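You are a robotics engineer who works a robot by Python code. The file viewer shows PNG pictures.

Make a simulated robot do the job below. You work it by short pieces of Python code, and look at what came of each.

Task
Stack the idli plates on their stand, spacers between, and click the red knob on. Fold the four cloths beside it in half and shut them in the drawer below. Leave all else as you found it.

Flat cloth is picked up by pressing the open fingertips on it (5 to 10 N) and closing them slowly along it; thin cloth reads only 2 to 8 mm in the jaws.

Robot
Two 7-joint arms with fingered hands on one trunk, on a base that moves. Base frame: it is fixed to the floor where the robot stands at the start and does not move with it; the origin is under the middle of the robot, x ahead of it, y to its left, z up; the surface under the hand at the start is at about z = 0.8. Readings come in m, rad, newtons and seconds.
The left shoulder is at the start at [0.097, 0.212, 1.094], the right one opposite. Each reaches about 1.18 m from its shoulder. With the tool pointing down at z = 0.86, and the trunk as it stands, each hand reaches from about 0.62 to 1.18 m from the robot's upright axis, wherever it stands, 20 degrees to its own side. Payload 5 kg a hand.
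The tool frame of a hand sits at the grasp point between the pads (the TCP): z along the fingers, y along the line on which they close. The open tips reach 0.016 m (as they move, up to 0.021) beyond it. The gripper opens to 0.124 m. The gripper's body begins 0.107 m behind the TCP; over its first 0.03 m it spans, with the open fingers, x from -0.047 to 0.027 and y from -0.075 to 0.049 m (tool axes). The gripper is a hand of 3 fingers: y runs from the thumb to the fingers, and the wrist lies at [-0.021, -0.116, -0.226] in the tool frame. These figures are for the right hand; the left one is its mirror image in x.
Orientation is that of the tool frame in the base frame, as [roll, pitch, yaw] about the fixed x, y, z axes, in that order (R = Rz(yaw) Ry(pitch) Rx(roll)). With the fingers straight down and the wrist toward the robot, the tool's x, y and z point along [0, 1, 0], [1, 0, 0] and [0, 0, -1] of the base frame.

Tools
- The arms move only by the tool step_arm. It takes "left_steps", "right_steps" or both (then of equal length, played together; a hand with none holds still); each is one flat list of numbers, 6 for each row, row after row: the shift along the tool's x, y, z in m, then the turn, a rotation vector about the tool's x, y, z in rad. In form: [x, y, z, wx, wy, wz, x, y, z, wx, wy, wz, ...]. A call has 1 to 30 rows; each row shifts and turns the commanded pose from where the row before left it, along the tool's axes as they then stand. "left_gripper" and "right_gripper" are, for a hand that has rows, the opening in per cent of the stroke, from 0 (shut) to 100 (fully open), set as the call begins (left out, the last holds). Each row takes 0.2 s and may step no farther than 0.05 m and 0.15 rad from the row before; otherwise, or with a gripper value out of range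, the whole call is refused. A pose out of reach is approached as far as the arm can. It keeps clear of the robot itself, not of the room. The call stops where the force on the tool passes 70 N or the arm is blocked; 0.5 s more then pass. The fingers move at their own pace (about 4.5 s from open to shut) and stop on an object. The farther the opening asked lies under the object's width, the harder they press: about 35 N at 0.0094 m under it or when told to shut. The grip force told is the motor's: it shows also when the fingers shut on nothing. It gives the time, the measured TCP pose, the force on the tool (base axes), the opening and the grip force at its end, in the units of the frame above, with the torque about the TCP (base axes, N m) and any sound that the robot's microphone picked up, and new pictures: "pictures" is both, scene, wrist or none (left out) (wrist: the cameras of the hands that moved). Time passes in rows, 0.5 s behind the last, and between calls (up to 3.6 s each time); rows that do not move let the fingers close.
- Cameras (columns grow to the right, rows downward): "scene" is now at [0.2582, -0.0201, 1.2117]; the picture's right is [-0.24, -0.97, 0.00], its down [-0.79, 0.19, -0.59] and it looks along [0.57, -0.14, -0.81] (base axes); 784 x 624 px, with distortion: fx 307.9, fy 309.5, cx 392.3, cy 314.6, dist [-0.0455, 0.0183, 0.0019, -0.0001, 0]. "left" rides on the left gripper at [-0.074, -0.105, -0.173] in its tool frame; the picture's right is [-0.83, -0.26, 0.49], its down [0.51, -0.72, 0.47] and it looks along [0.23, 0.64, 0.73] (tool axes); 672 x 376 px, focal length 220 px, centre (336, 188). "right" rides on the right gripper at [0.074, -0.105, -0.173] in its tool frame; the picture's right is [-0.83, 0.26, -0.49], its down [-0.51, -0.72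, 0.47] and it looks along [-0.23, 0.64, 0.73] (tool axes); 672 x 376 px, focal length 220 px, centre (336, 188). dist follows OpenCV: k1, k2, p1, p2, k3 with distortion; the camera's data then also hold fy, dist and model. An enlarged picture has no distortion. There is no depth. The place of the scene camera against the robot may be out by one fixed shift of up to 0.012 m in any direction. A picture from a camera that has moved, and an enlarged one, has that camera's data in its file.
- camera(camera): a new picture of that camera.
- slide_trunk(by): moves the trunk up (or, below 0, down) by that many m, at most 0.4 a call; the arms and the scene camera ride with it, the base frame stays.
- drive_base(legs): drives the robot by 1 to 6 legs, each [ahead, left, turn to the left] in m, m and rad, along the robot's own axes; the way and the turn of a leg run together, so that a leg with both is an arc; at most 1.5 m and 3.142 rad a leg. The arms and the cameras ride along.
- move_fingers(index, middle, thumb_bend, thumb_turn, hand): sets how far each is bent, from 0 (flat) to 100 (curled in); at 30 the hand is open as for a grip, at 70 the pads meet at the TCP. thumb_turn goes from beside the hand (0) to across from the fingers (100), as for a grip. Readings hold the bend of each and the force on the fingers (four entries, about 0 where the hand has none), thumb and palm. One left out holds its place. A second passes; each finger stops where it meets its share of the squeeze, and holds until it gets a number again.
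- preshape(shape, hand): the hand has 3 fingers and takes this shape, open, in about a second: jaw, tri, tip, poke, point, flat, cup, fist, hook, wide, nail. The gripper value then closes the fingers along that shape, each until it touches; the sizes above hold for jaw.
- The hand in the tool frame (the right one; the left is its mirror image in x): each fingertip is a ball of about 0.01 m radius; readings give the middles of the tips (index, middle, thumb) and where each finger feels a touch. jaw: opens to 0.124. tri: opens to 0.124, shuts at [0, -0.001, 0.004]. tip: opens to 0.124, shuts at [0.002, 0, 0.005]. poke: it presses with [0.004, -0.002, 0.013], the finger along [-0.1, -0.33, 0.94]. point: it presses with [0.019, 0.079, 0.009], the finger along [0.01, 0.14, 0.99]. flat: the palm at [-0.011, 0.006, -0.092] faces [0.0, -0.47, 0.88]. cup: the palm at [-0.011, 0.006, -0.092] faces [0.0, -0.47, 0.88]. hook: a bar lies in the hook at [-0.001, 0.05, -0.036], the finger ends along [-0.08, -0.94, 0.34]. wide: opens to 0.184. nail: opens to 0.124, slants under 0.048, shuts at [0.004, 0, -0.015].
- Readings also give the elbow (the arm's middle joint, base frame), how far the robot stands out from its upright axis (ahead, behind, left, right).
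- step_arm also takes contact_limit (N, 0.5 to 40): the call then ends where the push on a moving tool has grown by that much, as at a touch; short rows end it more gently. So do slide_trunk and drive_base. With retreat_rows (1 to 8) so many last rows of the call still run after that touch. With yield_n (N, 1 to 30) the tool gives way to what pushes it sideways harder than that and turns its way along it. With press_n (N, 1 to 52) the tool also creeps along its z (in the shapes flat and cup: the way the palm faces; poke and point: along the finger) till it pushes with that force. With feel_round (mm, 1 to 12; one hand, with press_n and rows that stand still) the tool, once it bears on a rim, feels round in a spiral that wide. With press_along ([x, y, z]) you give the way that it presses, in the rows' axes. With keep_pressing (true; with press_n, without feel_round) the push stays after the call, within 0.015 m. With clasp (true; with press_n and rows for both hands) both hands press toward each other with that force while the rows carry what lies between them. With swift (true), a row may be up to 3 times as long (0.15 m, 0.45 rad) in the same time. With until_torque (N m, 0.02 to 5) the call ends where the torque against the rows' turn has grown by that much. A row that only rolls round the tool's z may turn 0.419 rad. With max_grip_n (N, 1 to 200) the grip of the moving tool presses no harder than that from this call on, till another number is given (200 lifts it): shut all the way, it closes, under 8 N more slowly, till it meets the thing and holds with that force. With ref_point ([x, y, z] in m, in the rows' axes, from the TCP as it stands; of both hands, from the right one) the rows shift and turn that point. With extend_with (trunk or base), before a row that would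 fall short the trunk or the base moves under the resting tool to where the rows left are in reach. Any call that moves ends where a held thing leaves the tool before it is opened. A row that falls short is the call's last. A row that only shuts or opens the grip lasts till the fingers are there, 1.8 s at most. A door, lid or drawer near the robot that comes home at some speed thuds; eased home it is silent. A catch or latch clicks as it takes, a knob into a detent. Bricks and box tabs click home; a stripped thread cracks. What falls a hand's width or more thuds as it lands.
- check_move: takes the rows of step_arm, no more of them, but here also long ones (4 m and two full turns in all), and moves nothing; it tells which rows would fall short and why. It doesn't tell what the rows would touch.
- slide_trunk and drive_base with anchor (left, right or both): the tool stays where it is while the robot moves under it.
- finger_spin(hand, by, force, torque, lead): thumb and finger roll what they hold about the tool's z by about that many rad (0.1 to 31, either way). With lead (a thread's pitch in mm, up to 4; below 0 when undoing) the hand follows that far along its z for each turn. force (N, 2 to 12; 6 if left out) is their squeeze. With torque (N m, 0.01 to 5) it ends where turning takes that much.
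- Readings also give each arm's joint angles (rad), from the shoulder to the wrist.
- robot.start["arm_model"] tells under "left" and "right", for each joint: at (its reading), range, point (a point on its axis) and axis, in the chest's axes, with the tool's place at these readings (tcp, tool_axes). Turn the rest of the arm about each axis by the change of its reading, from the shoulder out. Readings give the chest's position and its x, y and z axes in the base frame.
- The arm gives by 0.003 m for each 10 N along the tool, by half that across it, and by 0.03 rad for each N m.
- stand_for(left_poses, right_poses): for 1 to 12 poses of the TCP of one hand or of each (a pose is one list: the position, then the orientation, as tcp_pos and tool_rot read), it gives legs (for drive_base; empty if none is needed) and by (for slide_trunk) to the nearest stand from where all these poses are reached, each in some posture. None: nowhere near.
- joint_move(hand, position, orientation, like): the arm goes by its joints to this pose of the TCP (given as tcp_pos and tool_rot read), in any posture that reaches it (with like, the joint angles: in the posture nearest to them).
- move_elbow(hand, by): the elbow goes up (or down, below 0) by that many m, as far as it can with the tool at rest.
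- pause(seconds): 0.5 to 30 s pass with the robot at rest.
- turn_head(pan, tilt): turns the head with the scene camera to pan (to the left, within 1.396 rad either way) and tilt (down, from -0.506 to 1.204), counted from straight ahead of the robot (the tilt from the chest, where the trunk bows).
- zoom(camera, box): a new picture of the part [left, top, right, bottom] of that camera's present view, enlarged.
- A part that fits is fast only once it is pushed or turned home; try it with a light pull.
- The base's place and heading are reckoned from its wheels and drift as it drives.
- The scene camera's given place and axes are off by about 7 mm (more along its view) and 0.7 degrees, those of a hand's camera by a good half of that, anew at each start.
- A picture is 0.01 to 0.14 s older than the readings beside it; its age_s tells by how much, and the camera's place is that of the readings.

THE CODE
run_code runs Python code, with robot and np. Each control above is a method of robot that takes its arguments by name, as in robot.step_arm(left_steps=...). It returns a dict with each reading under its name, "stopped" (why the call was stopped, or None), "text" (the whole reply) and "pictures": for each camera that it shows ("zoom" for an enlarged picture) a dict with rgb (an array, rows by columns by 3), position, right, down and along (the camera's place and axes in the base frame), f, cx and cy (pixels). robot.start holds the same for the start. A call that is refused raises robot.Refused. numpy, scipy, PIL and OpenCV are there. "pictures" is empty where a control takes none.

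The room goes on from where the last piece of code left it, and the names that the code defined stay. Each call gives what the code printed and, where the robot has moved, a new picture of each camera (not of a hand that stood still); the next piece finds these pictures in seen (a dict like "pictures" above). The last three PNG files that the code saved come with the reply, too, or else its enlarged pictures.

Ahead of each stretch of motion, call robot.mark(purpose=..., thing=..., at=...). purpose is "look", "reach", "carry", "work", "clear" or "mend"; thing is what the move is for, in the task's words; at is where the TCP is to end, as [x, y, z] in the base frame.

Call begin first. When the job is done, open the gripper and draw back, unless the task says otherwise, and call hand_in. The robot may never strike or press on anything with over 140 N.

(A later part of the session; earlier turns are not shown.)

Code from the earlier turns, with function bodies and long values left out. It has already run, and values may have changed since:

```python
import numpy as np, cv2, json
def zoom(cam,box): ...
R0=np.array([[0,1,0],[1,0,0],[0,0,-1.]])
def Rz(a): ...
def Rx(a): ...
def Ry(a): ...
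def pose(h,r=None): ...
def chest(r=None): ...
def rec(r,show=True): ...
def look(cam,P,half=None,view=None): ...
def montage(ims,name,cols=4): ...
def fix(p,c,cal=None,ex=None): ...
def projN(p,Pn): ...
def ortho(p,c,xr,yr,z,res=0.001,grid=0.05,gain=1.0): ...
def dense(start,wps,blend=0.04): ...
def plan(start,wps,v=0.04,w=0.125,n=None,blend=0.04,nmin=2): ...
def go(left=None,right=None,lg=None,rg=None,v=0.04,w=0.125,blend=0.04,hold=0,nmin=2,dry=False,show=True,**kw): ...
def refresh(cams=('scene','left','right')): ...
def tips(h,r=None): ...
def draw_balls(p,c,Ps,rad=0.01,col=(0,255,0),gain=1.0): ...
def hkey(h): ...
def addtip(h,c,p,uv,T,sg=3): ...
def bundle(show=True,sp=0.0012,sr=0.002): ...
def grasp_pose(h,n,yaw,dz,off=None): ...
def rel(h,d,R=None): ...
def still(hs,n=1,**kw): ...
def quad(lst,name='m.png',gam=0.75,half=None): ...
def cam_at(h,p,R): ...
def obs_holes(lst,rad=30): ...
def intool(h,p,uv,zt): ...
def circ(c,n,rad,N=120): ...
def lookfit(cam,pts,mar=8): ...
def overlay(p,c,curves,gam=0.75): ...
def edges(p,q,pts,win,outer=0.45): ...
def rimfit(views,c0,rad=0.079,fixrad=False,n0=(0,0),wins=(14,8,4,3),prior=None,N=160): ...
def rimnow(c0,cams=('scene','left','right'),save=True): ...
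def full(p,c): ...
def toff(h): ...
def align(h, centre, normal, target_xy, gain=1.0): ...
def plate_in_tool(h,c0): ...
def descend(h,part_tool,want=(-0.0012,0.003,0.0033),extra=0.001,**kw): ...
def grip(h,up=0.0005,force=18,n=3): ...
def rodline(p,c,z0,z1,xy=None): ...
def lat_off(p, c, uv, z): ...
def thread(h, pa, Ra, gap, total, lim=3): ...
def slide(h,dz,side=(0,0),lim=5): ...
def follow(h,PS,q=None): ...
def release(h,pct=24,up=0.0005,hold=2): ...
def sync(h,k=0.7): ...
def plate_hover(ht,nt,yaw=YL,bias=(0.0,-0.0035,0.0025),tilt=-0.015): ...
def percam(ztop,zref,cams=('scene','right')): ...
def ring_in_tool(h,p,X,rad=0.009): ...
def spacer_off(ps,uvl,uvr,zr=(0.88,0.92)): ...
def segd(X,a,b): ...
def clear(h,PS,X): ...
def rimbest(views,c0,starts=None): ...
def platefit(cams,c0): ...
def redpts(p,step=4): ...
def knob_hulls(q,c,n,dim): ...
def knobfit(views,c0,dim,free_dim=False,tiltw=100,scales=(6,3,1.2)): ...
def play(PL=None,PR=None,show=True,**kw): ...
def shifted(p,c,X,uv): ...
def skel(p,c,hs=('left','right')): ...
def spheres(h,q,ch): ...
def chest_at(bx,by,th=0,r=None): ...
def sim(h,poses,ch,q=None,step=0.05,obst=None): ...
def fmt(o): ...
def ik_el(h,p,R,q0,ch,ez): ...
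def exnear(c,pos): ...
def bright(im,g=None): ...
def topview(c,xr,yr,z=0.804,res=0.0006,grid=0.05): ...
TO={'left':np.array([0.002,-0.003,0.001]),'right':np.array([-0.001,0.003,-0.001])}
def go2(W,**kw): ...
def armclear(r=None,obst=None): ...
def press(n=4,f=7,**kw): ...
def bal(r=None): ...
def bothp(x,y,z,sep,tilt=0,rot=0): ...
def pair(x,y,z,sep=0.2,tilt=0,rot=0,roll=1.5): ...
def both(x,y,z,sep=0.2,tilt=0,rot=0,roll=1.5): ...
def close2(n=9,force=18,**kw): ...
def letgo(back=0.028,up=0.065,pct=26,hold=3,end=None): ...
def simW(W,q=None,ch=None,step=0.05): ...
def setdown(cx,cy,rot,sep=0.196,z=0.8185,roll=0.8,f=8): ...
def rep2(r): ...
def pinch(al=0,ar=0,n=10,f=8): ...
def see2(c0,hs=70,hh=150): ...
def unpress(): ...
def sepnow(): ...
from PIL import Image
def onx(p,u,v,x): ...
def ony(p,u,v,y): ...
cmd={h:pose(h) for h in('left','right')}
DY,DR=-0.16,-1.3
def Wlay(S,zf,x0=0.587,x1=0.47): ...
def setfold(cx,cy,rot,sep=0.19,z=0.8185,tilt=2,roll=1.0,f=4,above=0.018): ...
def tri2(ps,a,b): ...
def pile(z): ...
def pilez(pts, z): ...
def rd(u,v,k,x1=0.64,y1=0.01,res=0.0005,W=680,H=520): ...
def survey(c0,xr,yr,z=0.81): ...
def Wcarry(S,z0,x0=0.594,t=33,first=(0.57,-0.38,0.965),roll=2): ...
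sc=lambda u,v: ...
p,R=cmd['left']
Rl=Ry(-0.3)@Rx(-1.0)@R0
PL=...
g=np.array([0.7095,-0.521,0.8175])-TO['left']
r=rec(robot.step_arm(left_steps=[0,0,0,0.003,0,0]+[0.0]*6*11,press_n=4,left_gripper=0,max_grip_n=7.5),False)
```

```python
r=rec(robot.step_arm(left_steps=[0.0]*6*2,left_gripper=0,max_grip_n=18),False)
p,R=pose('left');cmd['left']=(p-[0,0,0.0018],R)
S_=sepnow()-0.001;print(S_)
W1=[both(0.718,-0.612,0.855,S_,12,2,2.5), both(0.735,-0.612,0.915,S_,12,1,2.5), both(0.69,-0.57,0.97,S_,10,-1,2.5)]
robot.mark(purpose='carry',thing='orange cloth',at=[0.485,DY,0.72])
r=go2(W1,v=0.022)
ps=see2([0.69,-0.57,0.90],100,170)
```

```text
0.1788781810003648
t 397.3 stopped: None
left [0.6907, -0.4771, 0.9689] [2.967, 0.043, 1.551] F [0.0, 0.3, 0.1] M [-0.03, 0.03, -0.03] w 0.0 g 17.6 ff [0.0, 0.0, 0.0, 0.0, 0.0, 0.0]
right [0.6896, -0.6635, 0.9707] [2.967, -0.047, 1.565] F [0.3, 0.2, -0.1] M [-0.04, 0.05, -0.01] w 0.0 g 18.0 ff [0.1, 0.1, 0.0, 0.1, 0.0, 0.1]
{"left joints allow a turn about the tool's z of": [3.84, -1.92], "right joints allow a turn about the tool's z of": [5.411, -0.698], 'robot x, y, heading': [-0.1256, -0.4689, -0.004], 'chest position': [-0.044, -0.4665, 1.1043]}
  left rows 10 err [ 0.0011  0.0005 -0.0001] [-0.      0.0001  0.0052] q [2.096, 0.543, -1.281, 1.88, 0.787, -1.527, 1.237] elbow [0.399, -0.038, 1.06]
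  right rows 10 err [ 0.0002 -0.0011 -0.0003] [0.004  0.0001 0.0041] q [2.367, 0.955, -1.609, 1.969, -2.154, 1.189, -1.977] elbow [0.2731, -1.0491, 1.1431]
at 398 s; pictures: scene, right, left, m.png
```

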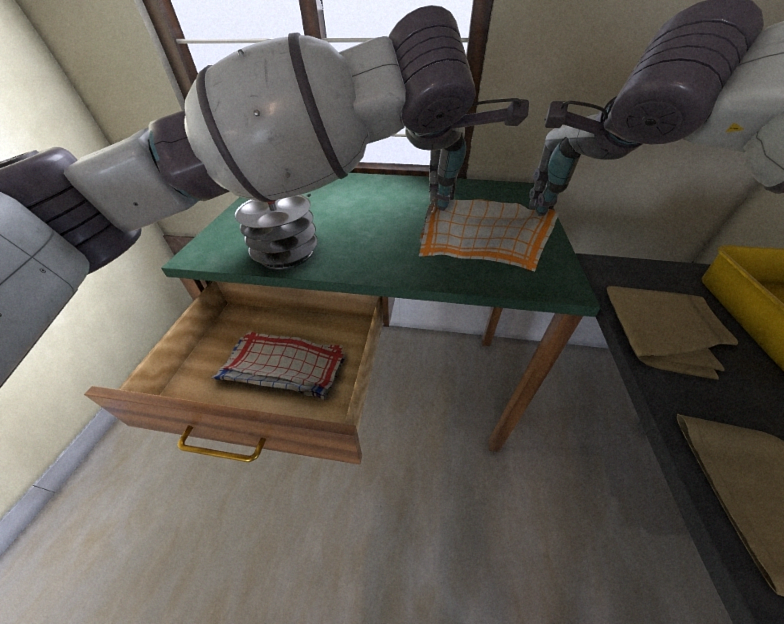

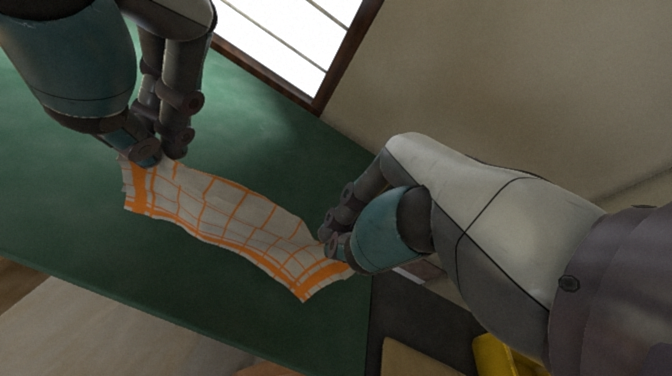

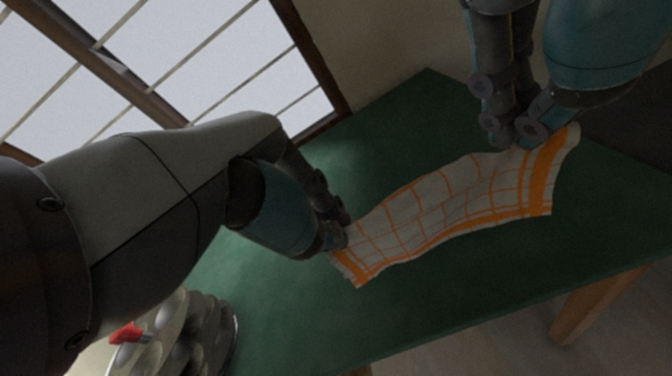

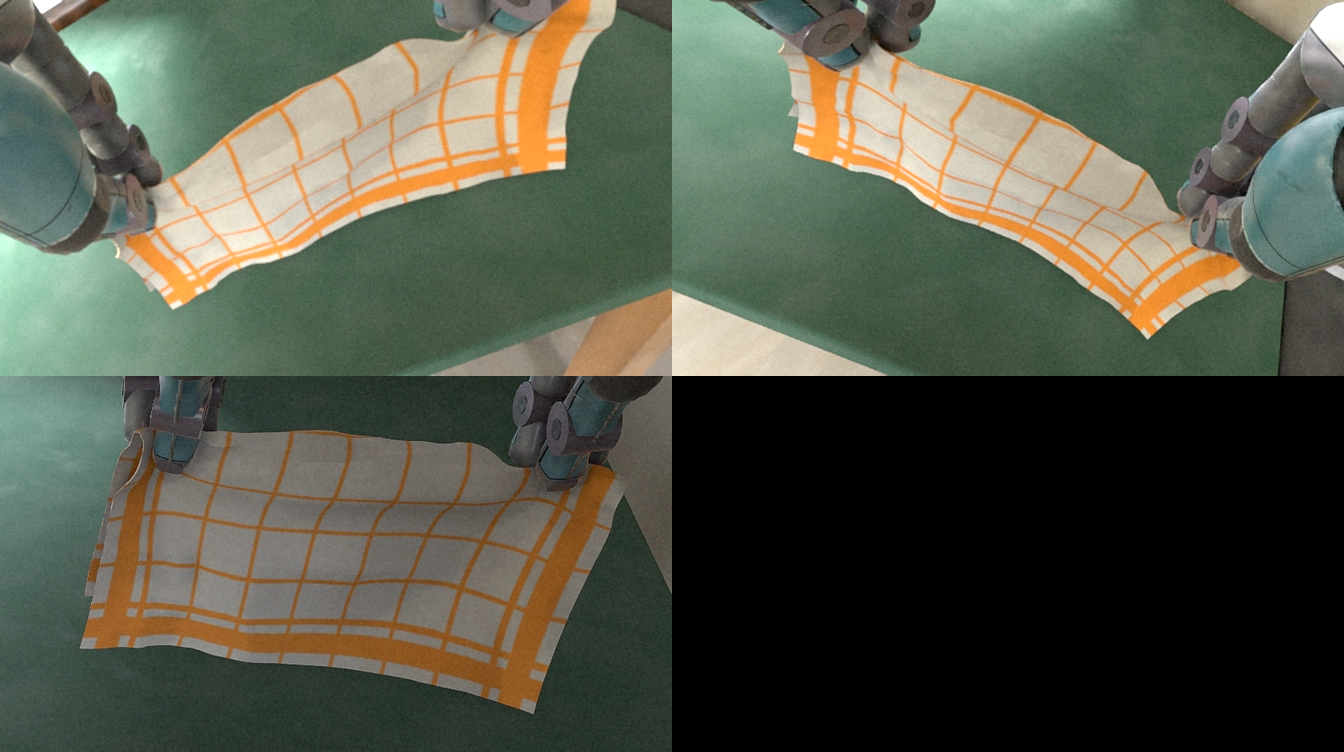

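```python
Wc=Wcarry(S_+0.002,0.835,first=(0.57,-0.38,0.968),roll=2.5);S2=S_-0.002
q=simW(Wc,step=0.03)
r=go2(Wc,v=0.034,blend=0.05)
ps=see2([0.59,DY,0.74],110,170)
```

```text
left c0.14 e0.000 m0.23(j4) el[0.24 0.14 1.06] | c0.08 e0.000 m0.23(j4) el[0.04 0.22 1.09] | c0.05 e0.000 m0.25(j4) el[0.01 0.22 1.09] | c0.03 e0.000 m0.31(j4) el[0.03 0.22 1.07]
right c0.29 e0.000 m0.32(j4) el[ 0.36 -0.94  1.17] | c0.14 e0.000 m0.33(j6) el[ 0.44 -0.75  1.17] | c0.09 e0.000 m0.28(j5) el[ 0.45 -0.7   1.14] | c0.08 e0.000 m0.07(j5) el[ 0.45 -0.69  1.11]
t 402.3 stopped: None
left [0.5941, -0.0683, 0.8345] [2.57, 0.037, 1.521] F [0.3, 0.0, 0.3] M [0.01, 0.14, -0.04] w 0.0 g 18.4 ff [0.0, 0.0, 0.0, 0.0, 0.0, 0.1]
right [0.5921, -0.2522, 0.836] [2.565, -0.038, 1.573] F [-0.3, 0.1, 0.0] M [-0.01, 0.0, 0.02] w 0.0 g 17.8 ff [0.0, 0.0, 0.0, 0.0, 0.0, 0.0]
{"left joints allow a turn about the tool's z of": [0.349, -2.094], "right joints allow a turn about the tool's z of": [5.061, -2.269], 'robot x, y, heading': [-0.1256, -0.4689, -0.004], 'chest position': [-0.0443, -0.4665, 1.1047]}
  left rows 18 err [0.0001 0.0003 0.0005] [-0.0002  0.0048 -0.0035] q [1.609, 1.517, -1.292, 2.206, 0.082, -0.632, 1.51] elbow [0.0282, 0.2213, 1.068]
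  right rows 18 err [-0.0009 -0.0008  0.    ] [ 0.0014 -0.0002  0.0011] q [2.26, 0.091, -1.918, 1.939, -2.789, 1.684, -1.117] elbow [0.451, -0.6879, 1.112]
at 403 s; pictures: scene, right, left, m.png
```

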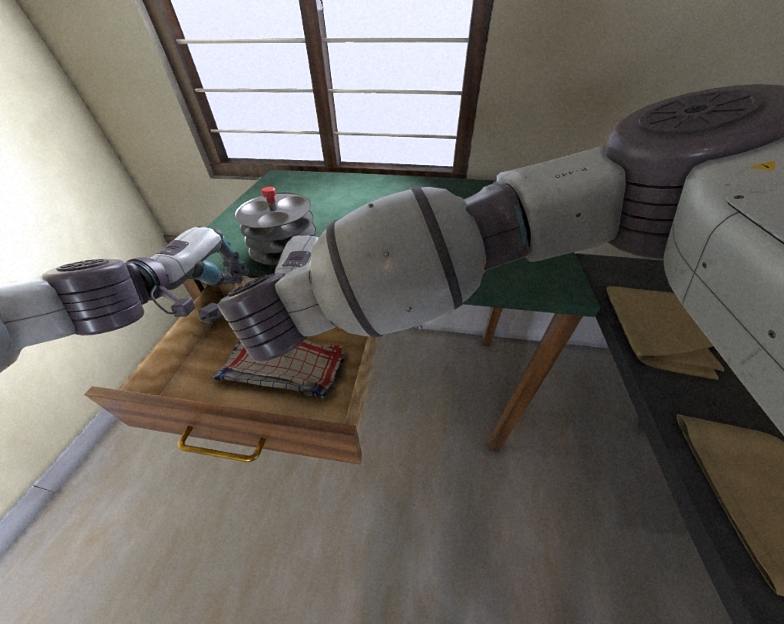

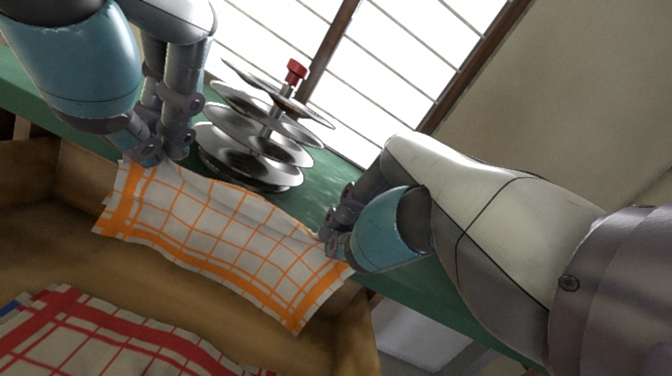

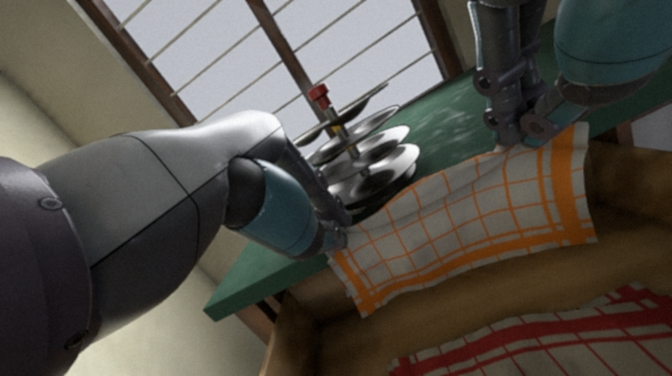

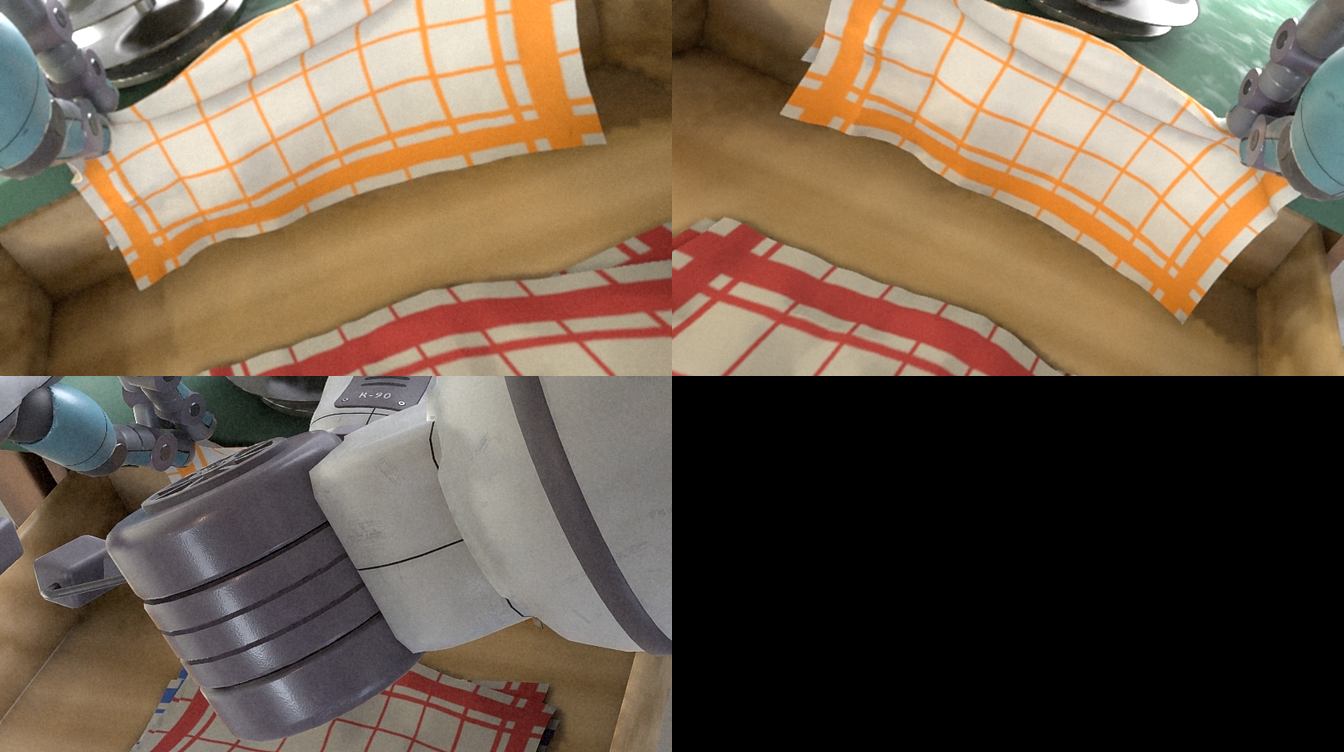

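```python
print(tri2(ps,(140,291),(780,114)),tri2(ps,(607,143),(1184,324)))
```

```text
(array([ 0.6097, -0.035 ,  0.7044]), [0.0014, 0.0014]) (array([ 0.5803, -0.2731,  0.7047]), [0.0021, 0.0021])
at 403 s; pictures: none, as the robot has not moved
```

```python
Wl=[both(0.59,DY,0.799,S2,33,DR,2.5),both(0.552,DY,0.774,S2,31,DR,2.5),both(0.512,DY,0.747,S2,26,DR,2.5),both(0.474,DY,0.721,S2,20,DR,2.5)]
r=go2(Wl,v=0.017,blend=0.012)
ps=see2([0.52,DY,0.69],100,170)
```

```text
t 405.9 stopped: None
left [0.4737, -0.0685, 0.7214] [2.796, 0.039, 1.532] F [0.3, -0.2, 0.4] M [0.02, 0.11, -0.01] w 0.0 g 18.2 ff [0.0, 0.0, 0.1, 0.0, 0.0, 0.0]
right [0.4725, -0.2522, 0.7227] [2.794, -0.046, 1.567] F [0.0, 0.1, 0.2] M [-0.01, 0.03, 0.0] w 0.0 g 18.4 ff [0.0, 0.1, 0.1, 0.0, 0.1, 0.1]
{"left joints allow a turn about the tool's z of": [0.349, -2.094], "right joints allow a turn about the tool's z of": [5.061, -2.443], 'robot x, y, heading': [-0.1256, -0.4689, -0.004], 'chest position': [-0.0441, -0.4666, 1.1038]}
  left rows 13 err [-0.0003  0.0001  0.0014] [ 0.0021  0.0037 -0.0013] q [1.419, 1.62, -1.358, 2.318, 0.023, -0.648, 1.576] elbow [-0.0132, 0.225, 1.089]
  right rows 13 err [-0.0005 -0.0008  0.0007] [0.005  0.0017 0.004 ] q [2.149, 0.03, -1.991, 2.037, -2.679, 1.738, -0.963] elbow [0.4499, -0.6601, 1.0539]
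at 406 s; pictures: scene, right, left, m.png
```

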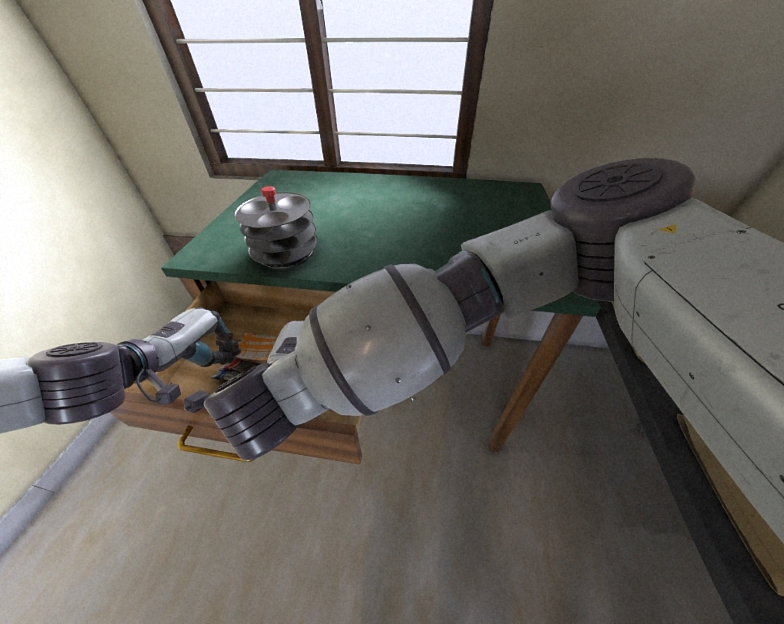

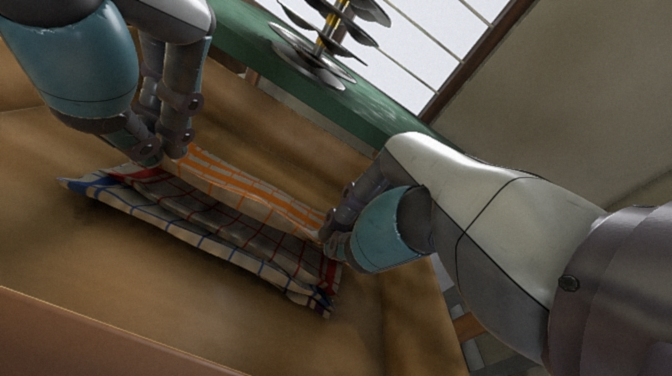

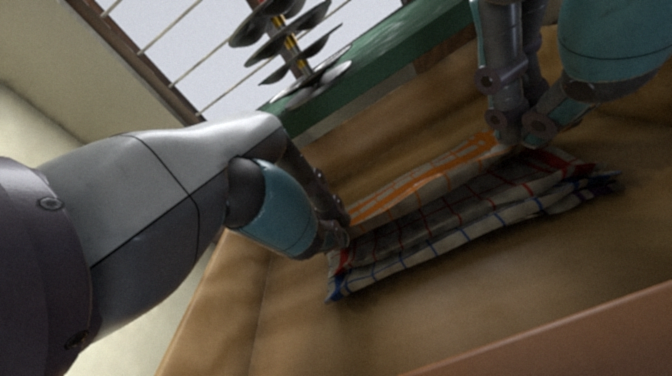

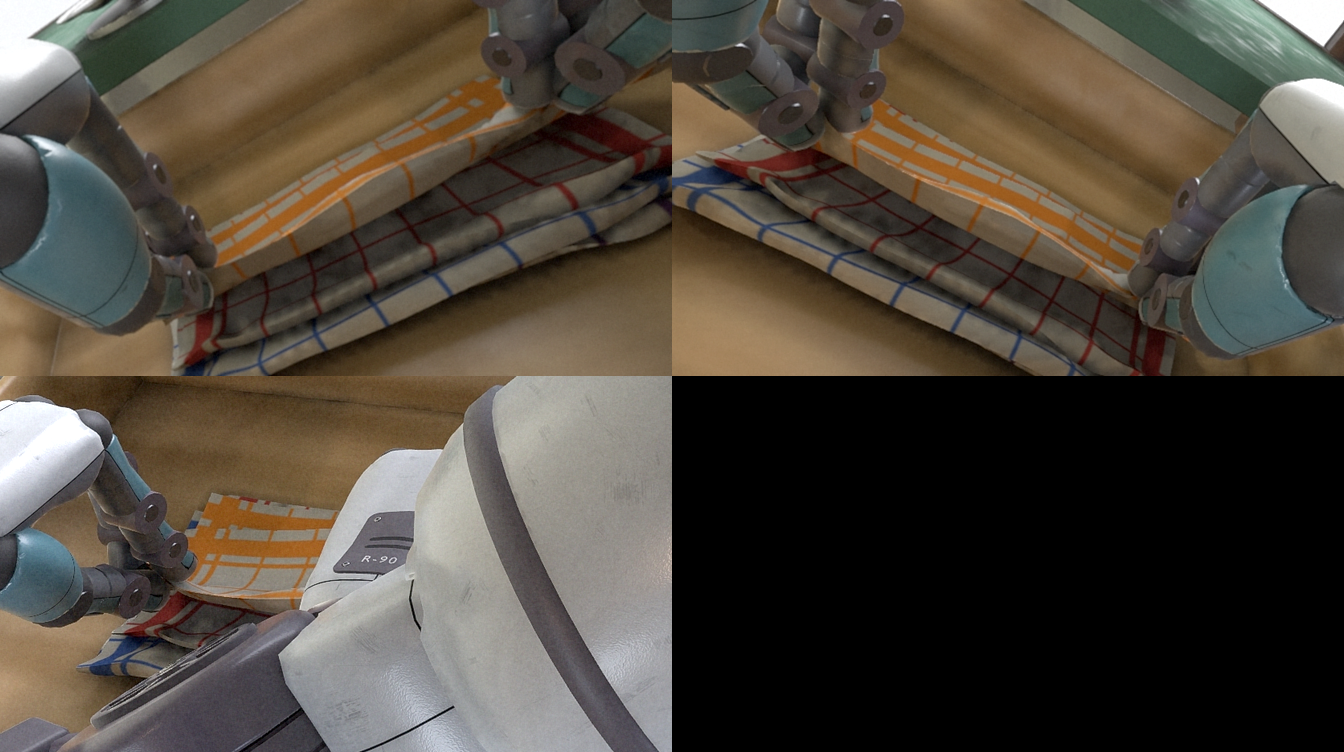

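```python
E=both(0.485,-0.18,0.83,0.19,4,DR)
robot.mark(purpose='clear',thing='orange cloth',at=[0.485,-0.18,0.83])
r=letgo(back=0.006,end=E)
pile(0.68)
```

```text
t 408.6 stopped: None
left [0.4856, -0.082, 0.8299] [3.075, 0.024, 1.545] F [-0.1, 0.3, 0.0] M [-0.05, 0.0, -0.03] w 0.0322 g 0.1 ff [0.1, 0.0, 0.1, 0.1, 0.1, 0.0]
right [0.4833, -0.2793, 0.832] [3.066, -0.028, 1.555] F [-0.1, 0.1, 0.3] M [-0.03, 0.0, -0.01] w 0.0328 g 0.0 ff [0.0, 0.0, 0.1, 0.0, 0.0, 0.0]
{"left joints allow a turn about the tool's z of": [3.84, -1.92], "right joints allow a turn about the tool's z of": [4.887, -1.396], 'robot x, y, heading': [-0.1256, -0.4689, -0.004], 'chest position': [-0.044, -0.4666, 1.1038]}
  left err [0.0004 0.     0.0009] [ 0.0022  0.0032 -0.0014] q [1.559, 1.564, -1.049, 2.316, 0.955, -0.976, 0.925] elbow [0.011, 0.223, 1.086]
  right err [-0.0005 -0.0013  0.001 ] [ 0.0018 -0.0058  0.0049] q [2.265, 0.183, -1.731, 2.066, -2.269, 1.635, -1.203] elbow [0.4482, -0.731, 1.119]
at 409 s; pictures: scene, right, left, tv.png
```

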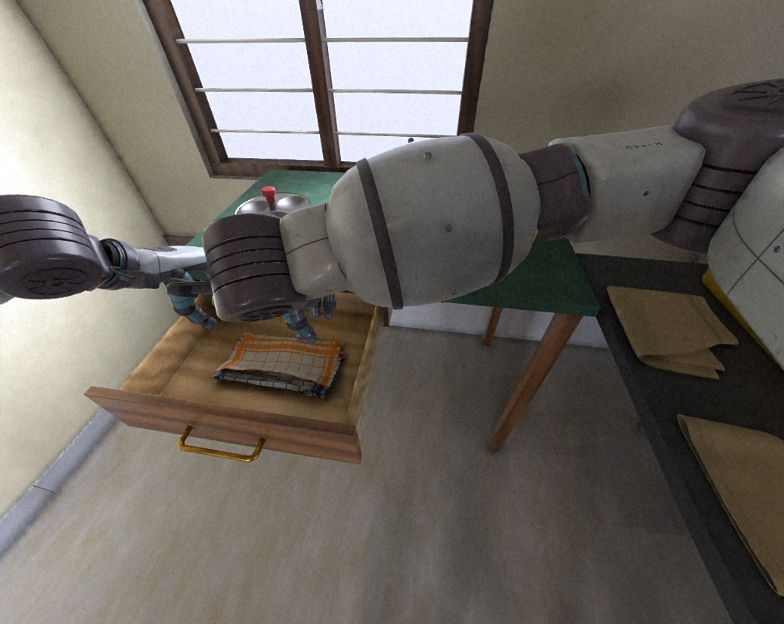

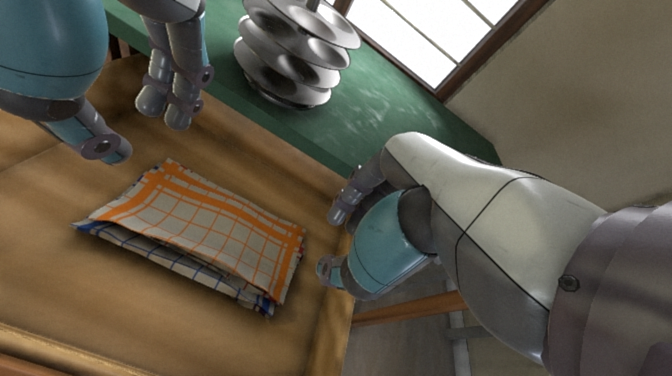

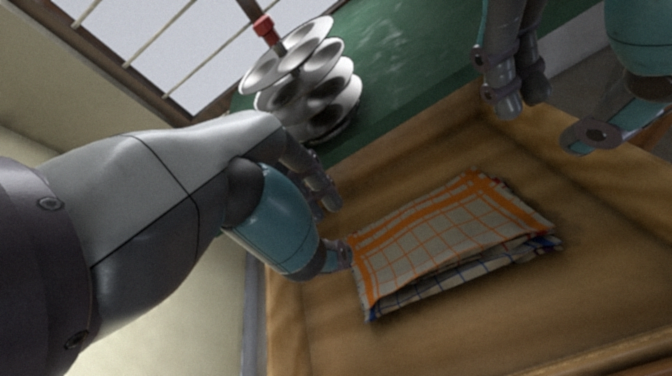

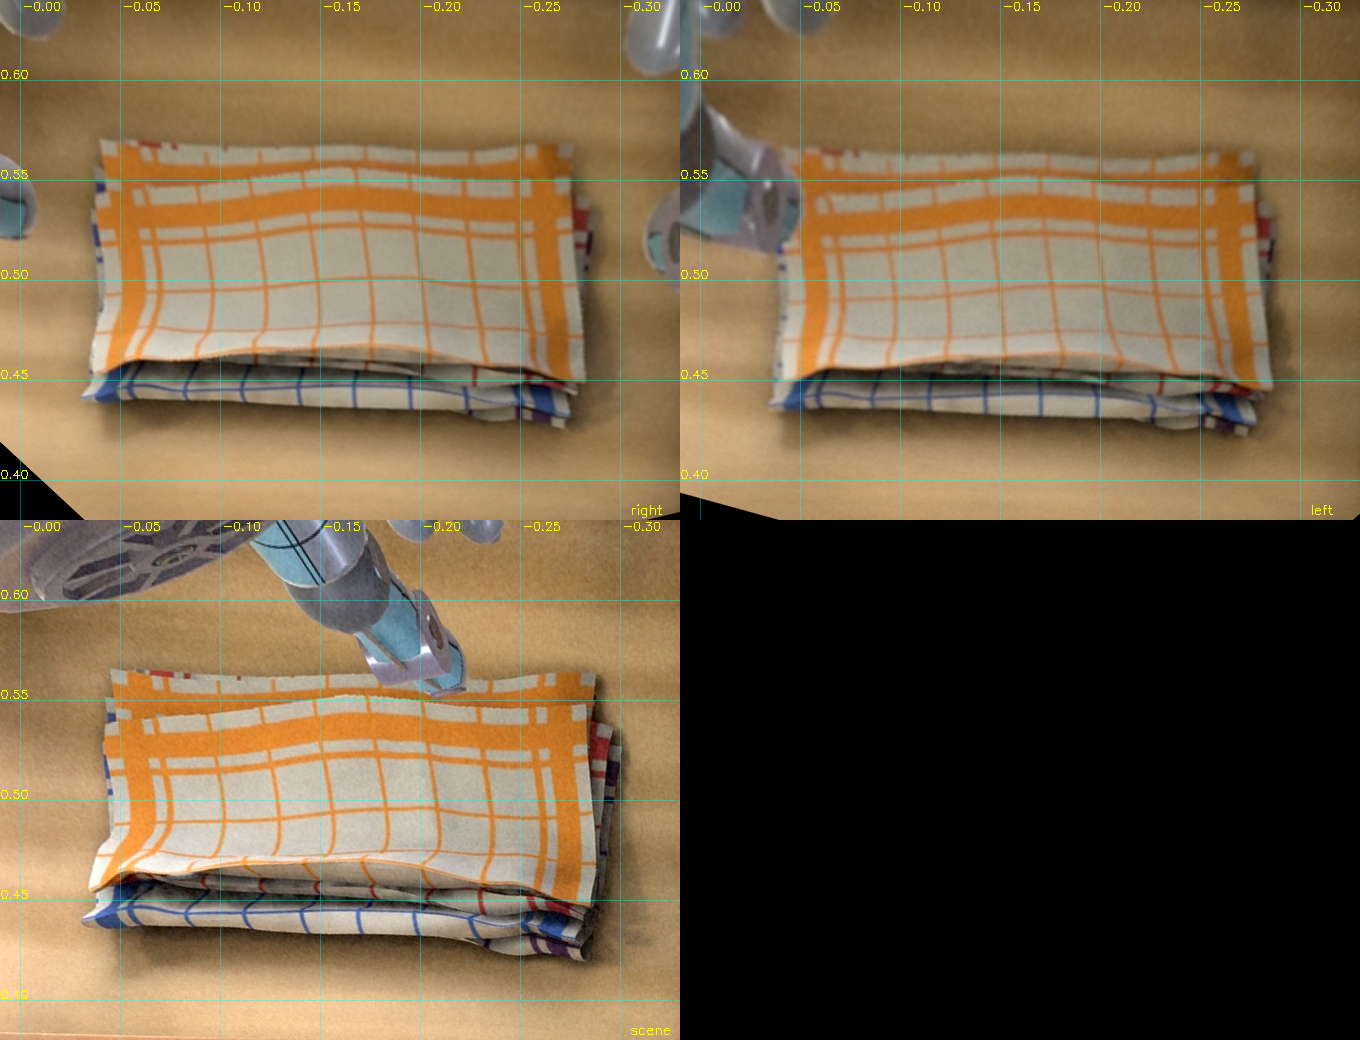

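```python
for pts in (((372,347),(1050,354),(365,858)),((82,401),(771,409),(80,921))): print(pilez([rd(*p,k) for k,p in enumerate(pts)],0.68))
ch=chest_at(-0.3356,-0.468)
Rp=Rz(-1.3)@Ry(-82)@R0
W=[((0.252,-0.10,0.785),Ry(-38)@R0),((0.238,-0.132,0.715),Ry(-74)@R0),((0.262,-0.137,0.703),Rp),((0.62,-0.145,0.703),Rp),((0.52,-0.14,0.705),Rp),((0.42,-0.14,0.85),Ry(-30)@R0)]
print(fmt(sim('left',W,ch,step=0.02)))
```

```text
[ 0.4636 -0.176   0.6877]
[ 0.435  -0.0376  0.6896]
c0.33 e0.000 m0.04(j4) el[-0.23  0.23  1.09] | c0.38 e0.000 m0.37(j4) el[-0.16  0.2   0.95] | c0.41 e0.000 m0.44(j6) el[-0.14  0.18  0.91] | c0.10 e0.000 m0.36(j7) el[0.05 0.05 0.85] | c0.11 e0.000 m0.48(j7) el[-0.01  0.11  0.87] | c0.17 e0.000 m0.30(j4) el[-0.09  0.2   1.05]
at 409 s; pictures: none, as the robot has not moved
```

```python
robot.mark(purpose='reach',thing='drawer',at=[0.30,-0.138,0.703])
r=rec(robot.drive_base(legs=[[-0.215,0,0]]))
cmd={h:pose(h) for h in('left','right')}
refresh()
o=topview('scene',(0.22,0.50),(-0.42,0.12),z=0.70,res=0.0007)
o2=topview('right',(0.22,0.50),(-0.42,0.12),z=0.70,res=0.0007)
o3=topview('left',(0.22,0.50),(-0.42,0.12),z=0.70,res=0.0007)
montage([o,o2,o3],'tv.png',2)
```

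```text
t 410.9 stopped: None
left [0.2712, -0.0826, 0.8296] [3.075, 0.024, 1.545] F [0.3, 0.1, 0.2] M [0.01, 0.08, -0.02] w 0.0322 g 0.1 ff [0.0, 0.1, 0.0, 0.0, 0.0, 0.0]
right [0.2686, -0.2801, 0.8312] [3.066, -0.028, 1.555] F [0.2, 0.1, 0.0] M [-0.01, 0.02, 0.0] w 0.0328 g 0.0 ff [0.0, 0.0, 0.0, 0.0, 0.0, 0.1]
{'robot x, y, heading': [-0.3377, -0.4703, 0.002], 'chest position': [-0.2583, -0.4676, 1.1038]}
at 411 s; pictures: scene, right, left, tv.png
```

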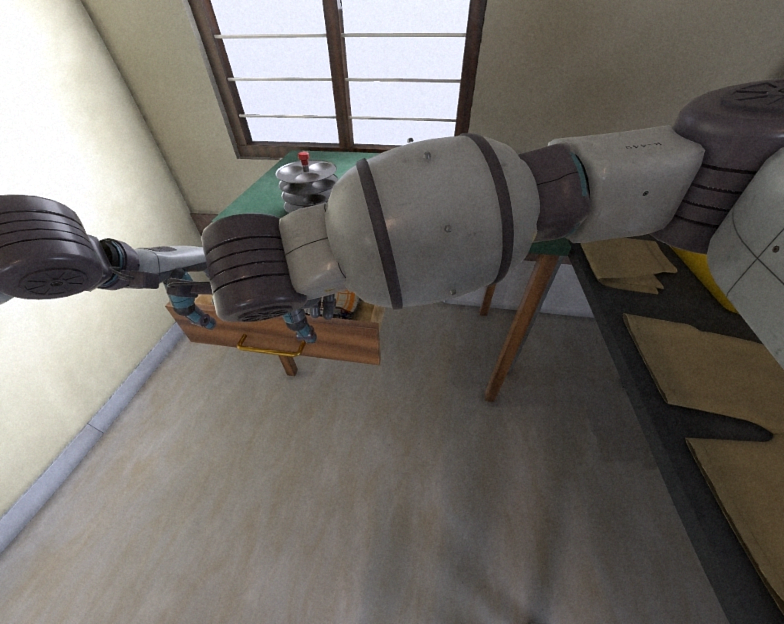

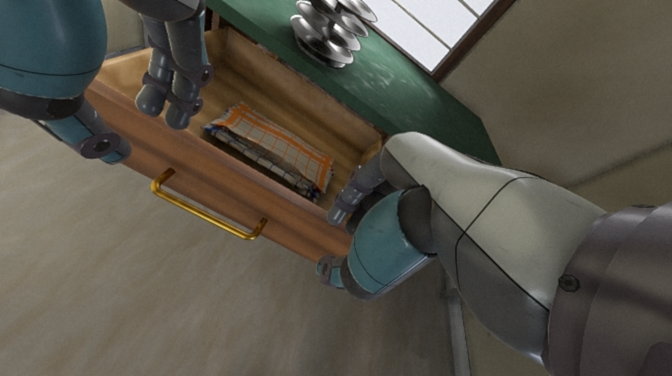

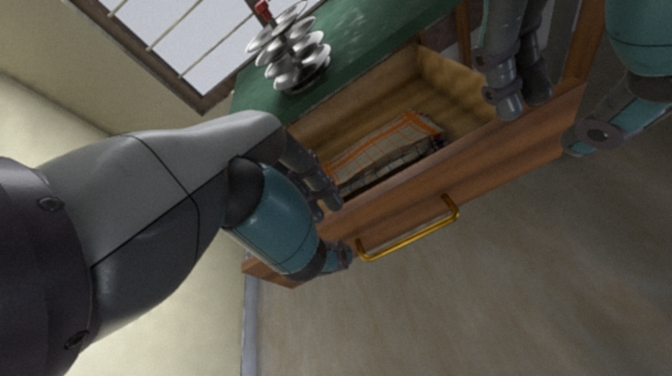

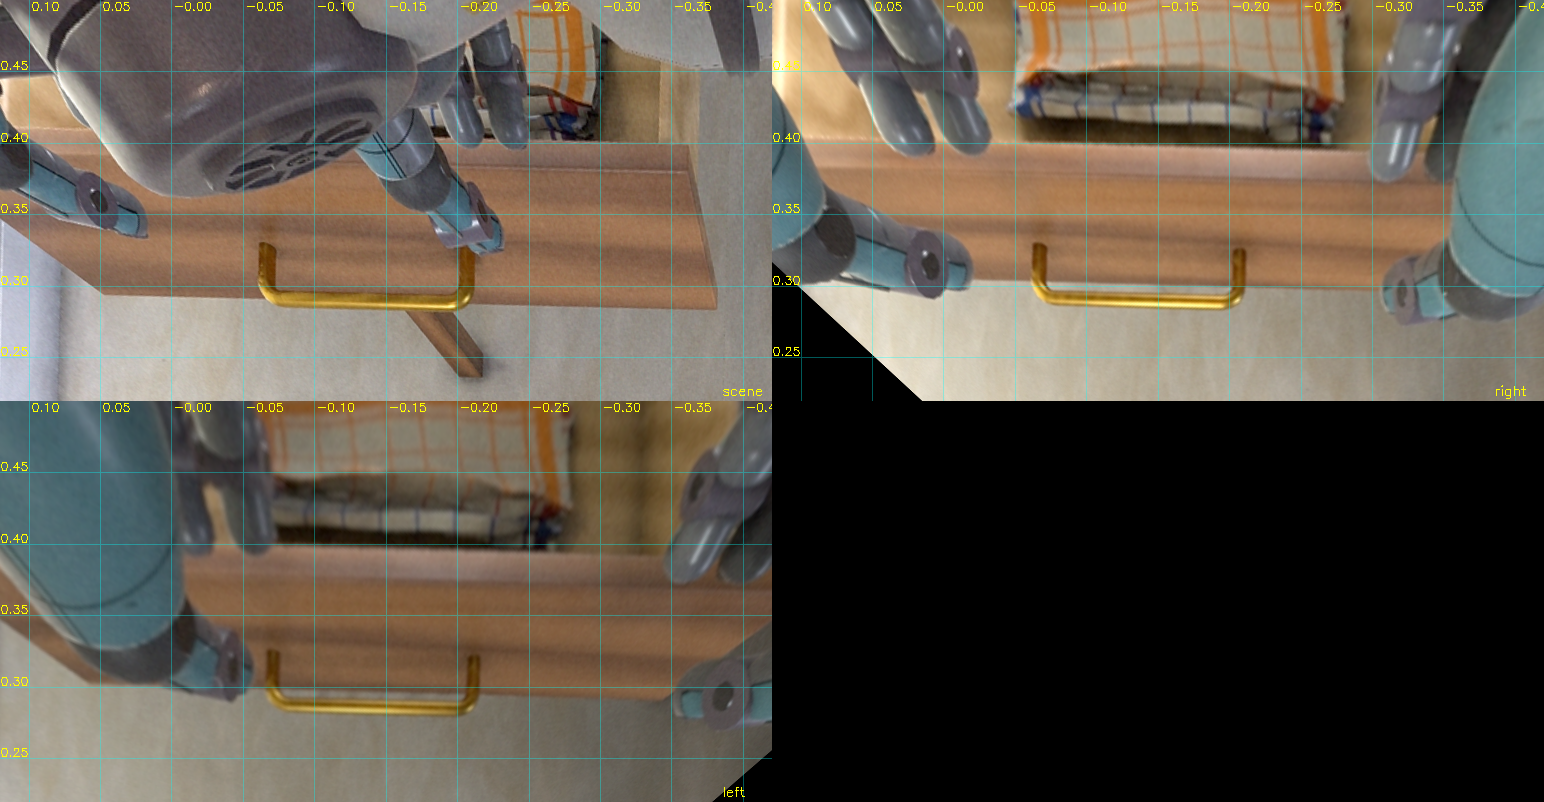

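```python
Rp=Rz(-1.3)@Ry(-82)@R0
W=[((0.252,-0.10,0.785),Ry(-38)@R0),((0.236,-0.13,0.712),Ry(-75)@R0),((0.285,-0.136,0.699),Rp)]
WR=[((0.30,-0.40,0.875),Ry(-4)@R0),((0.36,-0.60,0.93),Ry(-4)@R0)]
go(left=W,right=WR,v=0.03,blend=0.015,dry=True)
r=go(left=W,right=WR,v=0.03,blend=0.015,lg=34,rg=45)
refresh()
pl=look('left',np.array([0.29,-0.138,0.70]),half=90);ps_=look('scene',np.array([0.29,-0.138,0.70]),half=70)
montage([bright(pl['rgb']),bright(ps_['rgb'])[127:503,56:728]],'m.png',2)
```

```text
14 ['every row is in reach', 'left fingertips at the last pose, as now bent (base frame): [[0.293, -0.145, 0.725], [0.294, -0.12, 0.725], [0.284, -0.136, 0.672]]']
t 414.1 stopped: None
left [0.285, -0.1366, 0.7] [1.707, -0.001, 1.548] F [0.3, -0.2, -0.3] M [-0.05, 0.02, 0.02] w 0.0406 g 0.0 ff [0.1, 0.0, 0.0, 0.1, 0.1, 0.0]
right [0.3592, -0.6008, 0.9304] [3.075, 0.0, 1.576] F [0.0, 0.2, 0.5] M [-0.06, 0.07, -0.02] w 0.0546 g 0.0 ff [0.0, 0.1, 0.0, 0.0, 0.0, 0.0]
{"left joints allow a turn about the tool's z of": [1.92, -1.047], "right joints allow a turn about the tool's z of": [5.236, -0.873], 'robot x, y, heading': [-0.3378, -0.4703, 0.002], 'chest position': [-0.2595, -0.4676, 1.1039]}
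  left rows 14 err [ 0.     -0.0006  0.001 ] [ 0.0009 -0.0034 -0.0001] q [1.173, 1.18, -1.571, 1.951, -1.56, -1.531, 2.381] elbow [-0.1311, 0.1731, 0.908]
  right rows 14 err [-0.0008 -0.0008  0.0004] [-0.      0.0032  0.0052] q [2.429, 0.911, -1.703, 2.21, -2.124, 1.349, -1.765] elbow [0.0698, -1.036, 1.161]
at 414 s; pictures: scene, right, left, m.png
```

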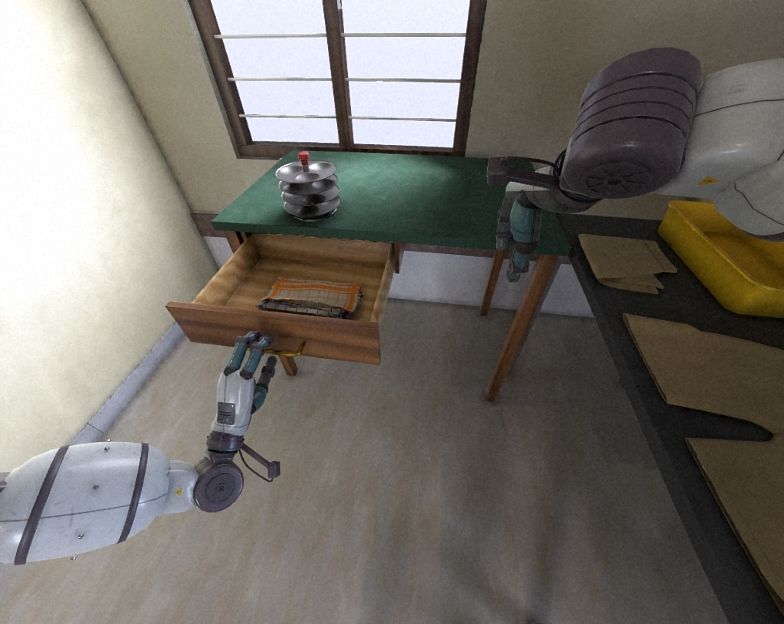

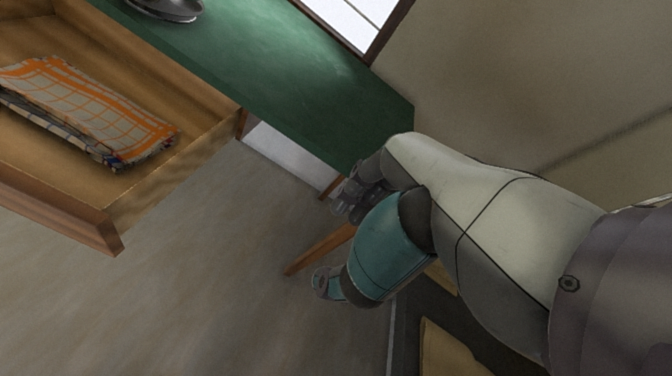

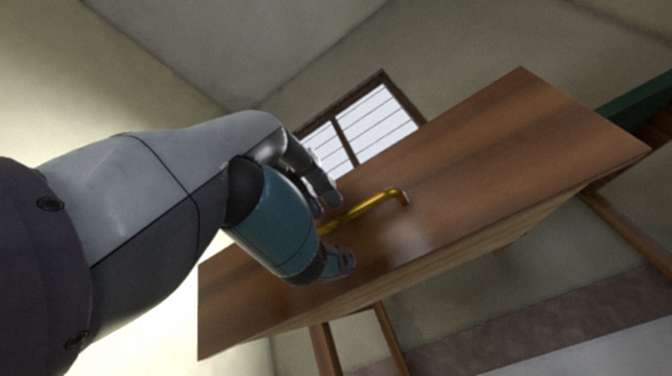

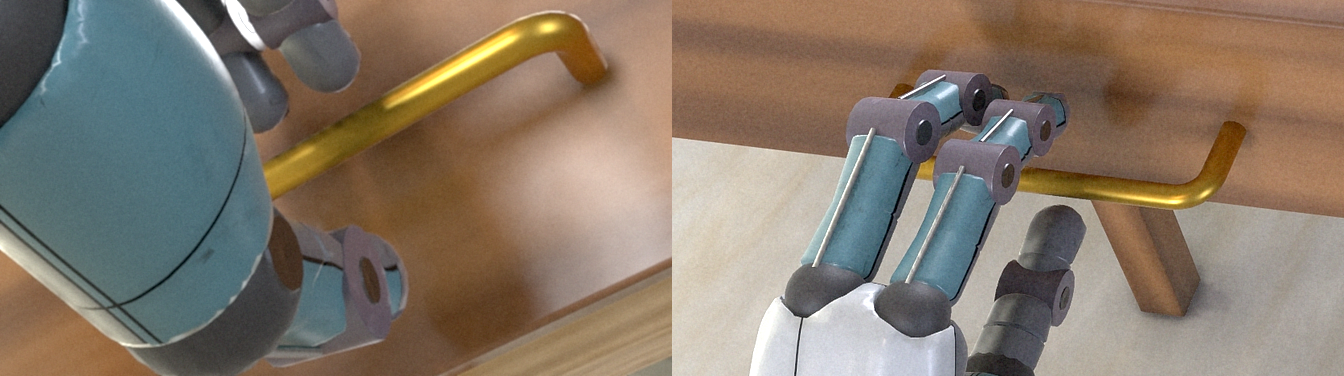

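```python
dv=np.array([1,-0.021,0.0]);p0=cmd['left'][0]
ss=np.cumsum([0.006,0.007,0.007,0.009,0.013,0.018]+[0.022]*9+[0.018,0.013,0.008,0.004]);print(ss[-1],p0+dv*ss[-1])
robot.mark(purpose='work',thing='drawer',at=[0.615,-0.143,0.70])
r=play(PL=[(p0+dv*s,Rp) for s in ss])
print(r['left_fingertips'],[k for k in r if 'sound' in k or 'hear' in k])
```

```text
0.301 [ 0.586  -0.1423  0.699 ]
t 418.3 stopped: None
left [0.5799, -0.1427, 0.6989] [1.7, 0.0, 1.545] F [-13.3, 2.6, -3.7] M [-0.02, -0.22, -0.21] w 0.0426 g 0.1 ff [13.7, 0.0, 0.1, 0.0, 0.0, 0.0]
right [0.3589, -0.5996, 0.9311] [3.074, 0.002, 1.576] F [-0.4, 0.1, 0.5] M [-0.05, -0.01, -0.02] w 0.0546 g 0.0 ff [0.1, 0.1, 0.0, 0.1, 0.1, 0.0]
{"left joints allow a turn about the tool's z of": [4.538, -5.585], 'robot x, y, heading': [-0.3379, -0.4703, 0.002], 'chest position': [-0.2601, -0.4675, 1.1044]}
  left err [-0.0061 -0.0004 -0.0001] [-0.0003 -0.0104 -0.0031] q [1.45, 0.815, -1.473, 1.325, -1.456, -1.196, 2.616] elbow [0.02, 0.0679, 0.855]
[[-0.0087, 0.0298, 0.0051], [0.0151, 0.0318, 0.0043], [0.0001, -0.0318, 0.0024]] []
at 418 s; pictures: scene, left
```

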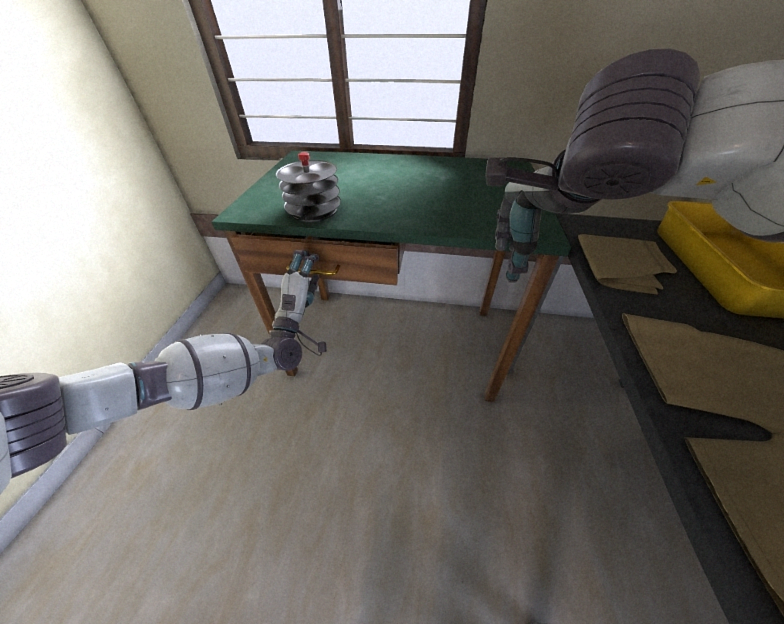

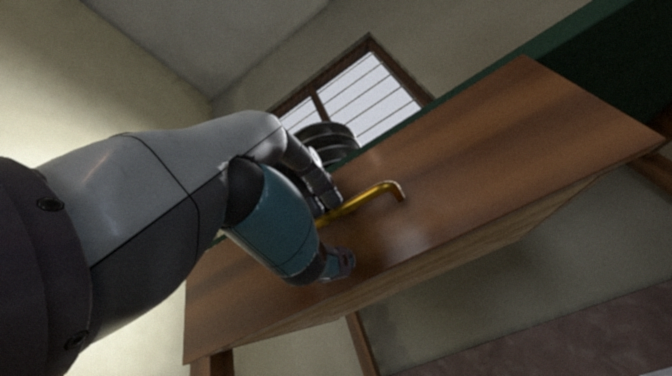

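```python
p0=cmd['left'][0]
r=play(PL=[(p0+dv*s,Rp) for s in np.arange(1,14)*0.004],contact_limit=10)
print(r['text'][:260]);print({k:v for k,v in r.items() if not k.startswith(('left','right')) and k not in('pictures','text')})
refresh();ps_=zoom('scene',[205,205,425,310]);Image.fromarray(bright(ps_['rgb'])).save('s.png')
```

```text
t 420.8 stopped: stopped in row 10 (left hand): the force on the tool changed by as much as was asked; the commanded pose now lies on the row's line, as far along as the tool got
left [0.6085, -0.1439, 0.6991] [1.693, 0.001, 1.536] F [-6.6, 1.1, -1.0] M [-0.06, -0.11, -0.11] w 0.0445 g 0.0 ff [7.2, 0.0, 0.0, 0.1, 0.1, 0.0]
right [0.3591, -0.6001, 0.9309] [3.074, 0.0, 1.574] F [-0.1, 0.1, 0.1] M [-0.03, 0.01, 0.0] w 0.0546 g 0.0 ff [0.0, 0.0, 0.0, 0.0, 0.0, 0.1]
{"left joints allow a turn about the tool's z of": [4.538, -5.411], 'robot x, y, heading': [-0.3376, -0.4703, 0.001], 'chest position': [-0.2598, -0.4677, 1.1044], 'heard': 'thud', 'stopped in row 10 (left hand)': "the force on the tool changed by as much as was asked; the commanded pose now lies on the row's line, as far along as the tool got"}
  left err [-0.0295 -0.0005  0.0001] [-0.0015 -0.0174 -0.0121] q [1.47, 0.766, -1.459, 1.23, -1.482, -1.168, 2.669] elbow [0.036, 0.05, 0.8501]
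time_s: 420.8
left_tcp_pos: [0.6085, -0.1439, 0.6991]
left_tool_rot: [1.693, 0.001, 1.536]
left_force: [-6.6, 1.1, -1.0]
left_moment: [-0.06, -0.11, -0.11]
left_gripper_width: 0.0445
left_grasp_force: 0.0
left_shape: jaw
left_bend: [53.0, 56.0, 56.0, 100.0]
le
{'stopped': "stopped in row 10 (left hand): the force on the tool changed by as much as was asked; the commanded pose now lies on the row's line, as far along as the tool got", 'time_s': 420.8, 'trunk travel left (down, up)': [-0.281, 0.282], 'robot x, y, heading': [-0.3376, -0.4703, 0.001], 'stands out': [0.97, 0.3, 0.6, 0.65], 'chest position': [-0.2598, -0.4677, 1.1044], 'chest axes': [[0.8109, -0.0011, -0.5851], [0.0012, 1.0, -0.0002], [0.5851, -0.0005, 0.8109]], 'head pan, tilt': [0.119, 0.799], 'heard': 'thud', 'stopped in row 10 (left hand)': "the force on the tool changed by as much as was asked; the commanded pose now lies on the row's line, as far along as the tool got"}
at 421 s; pictures: scene, left, s.png
```

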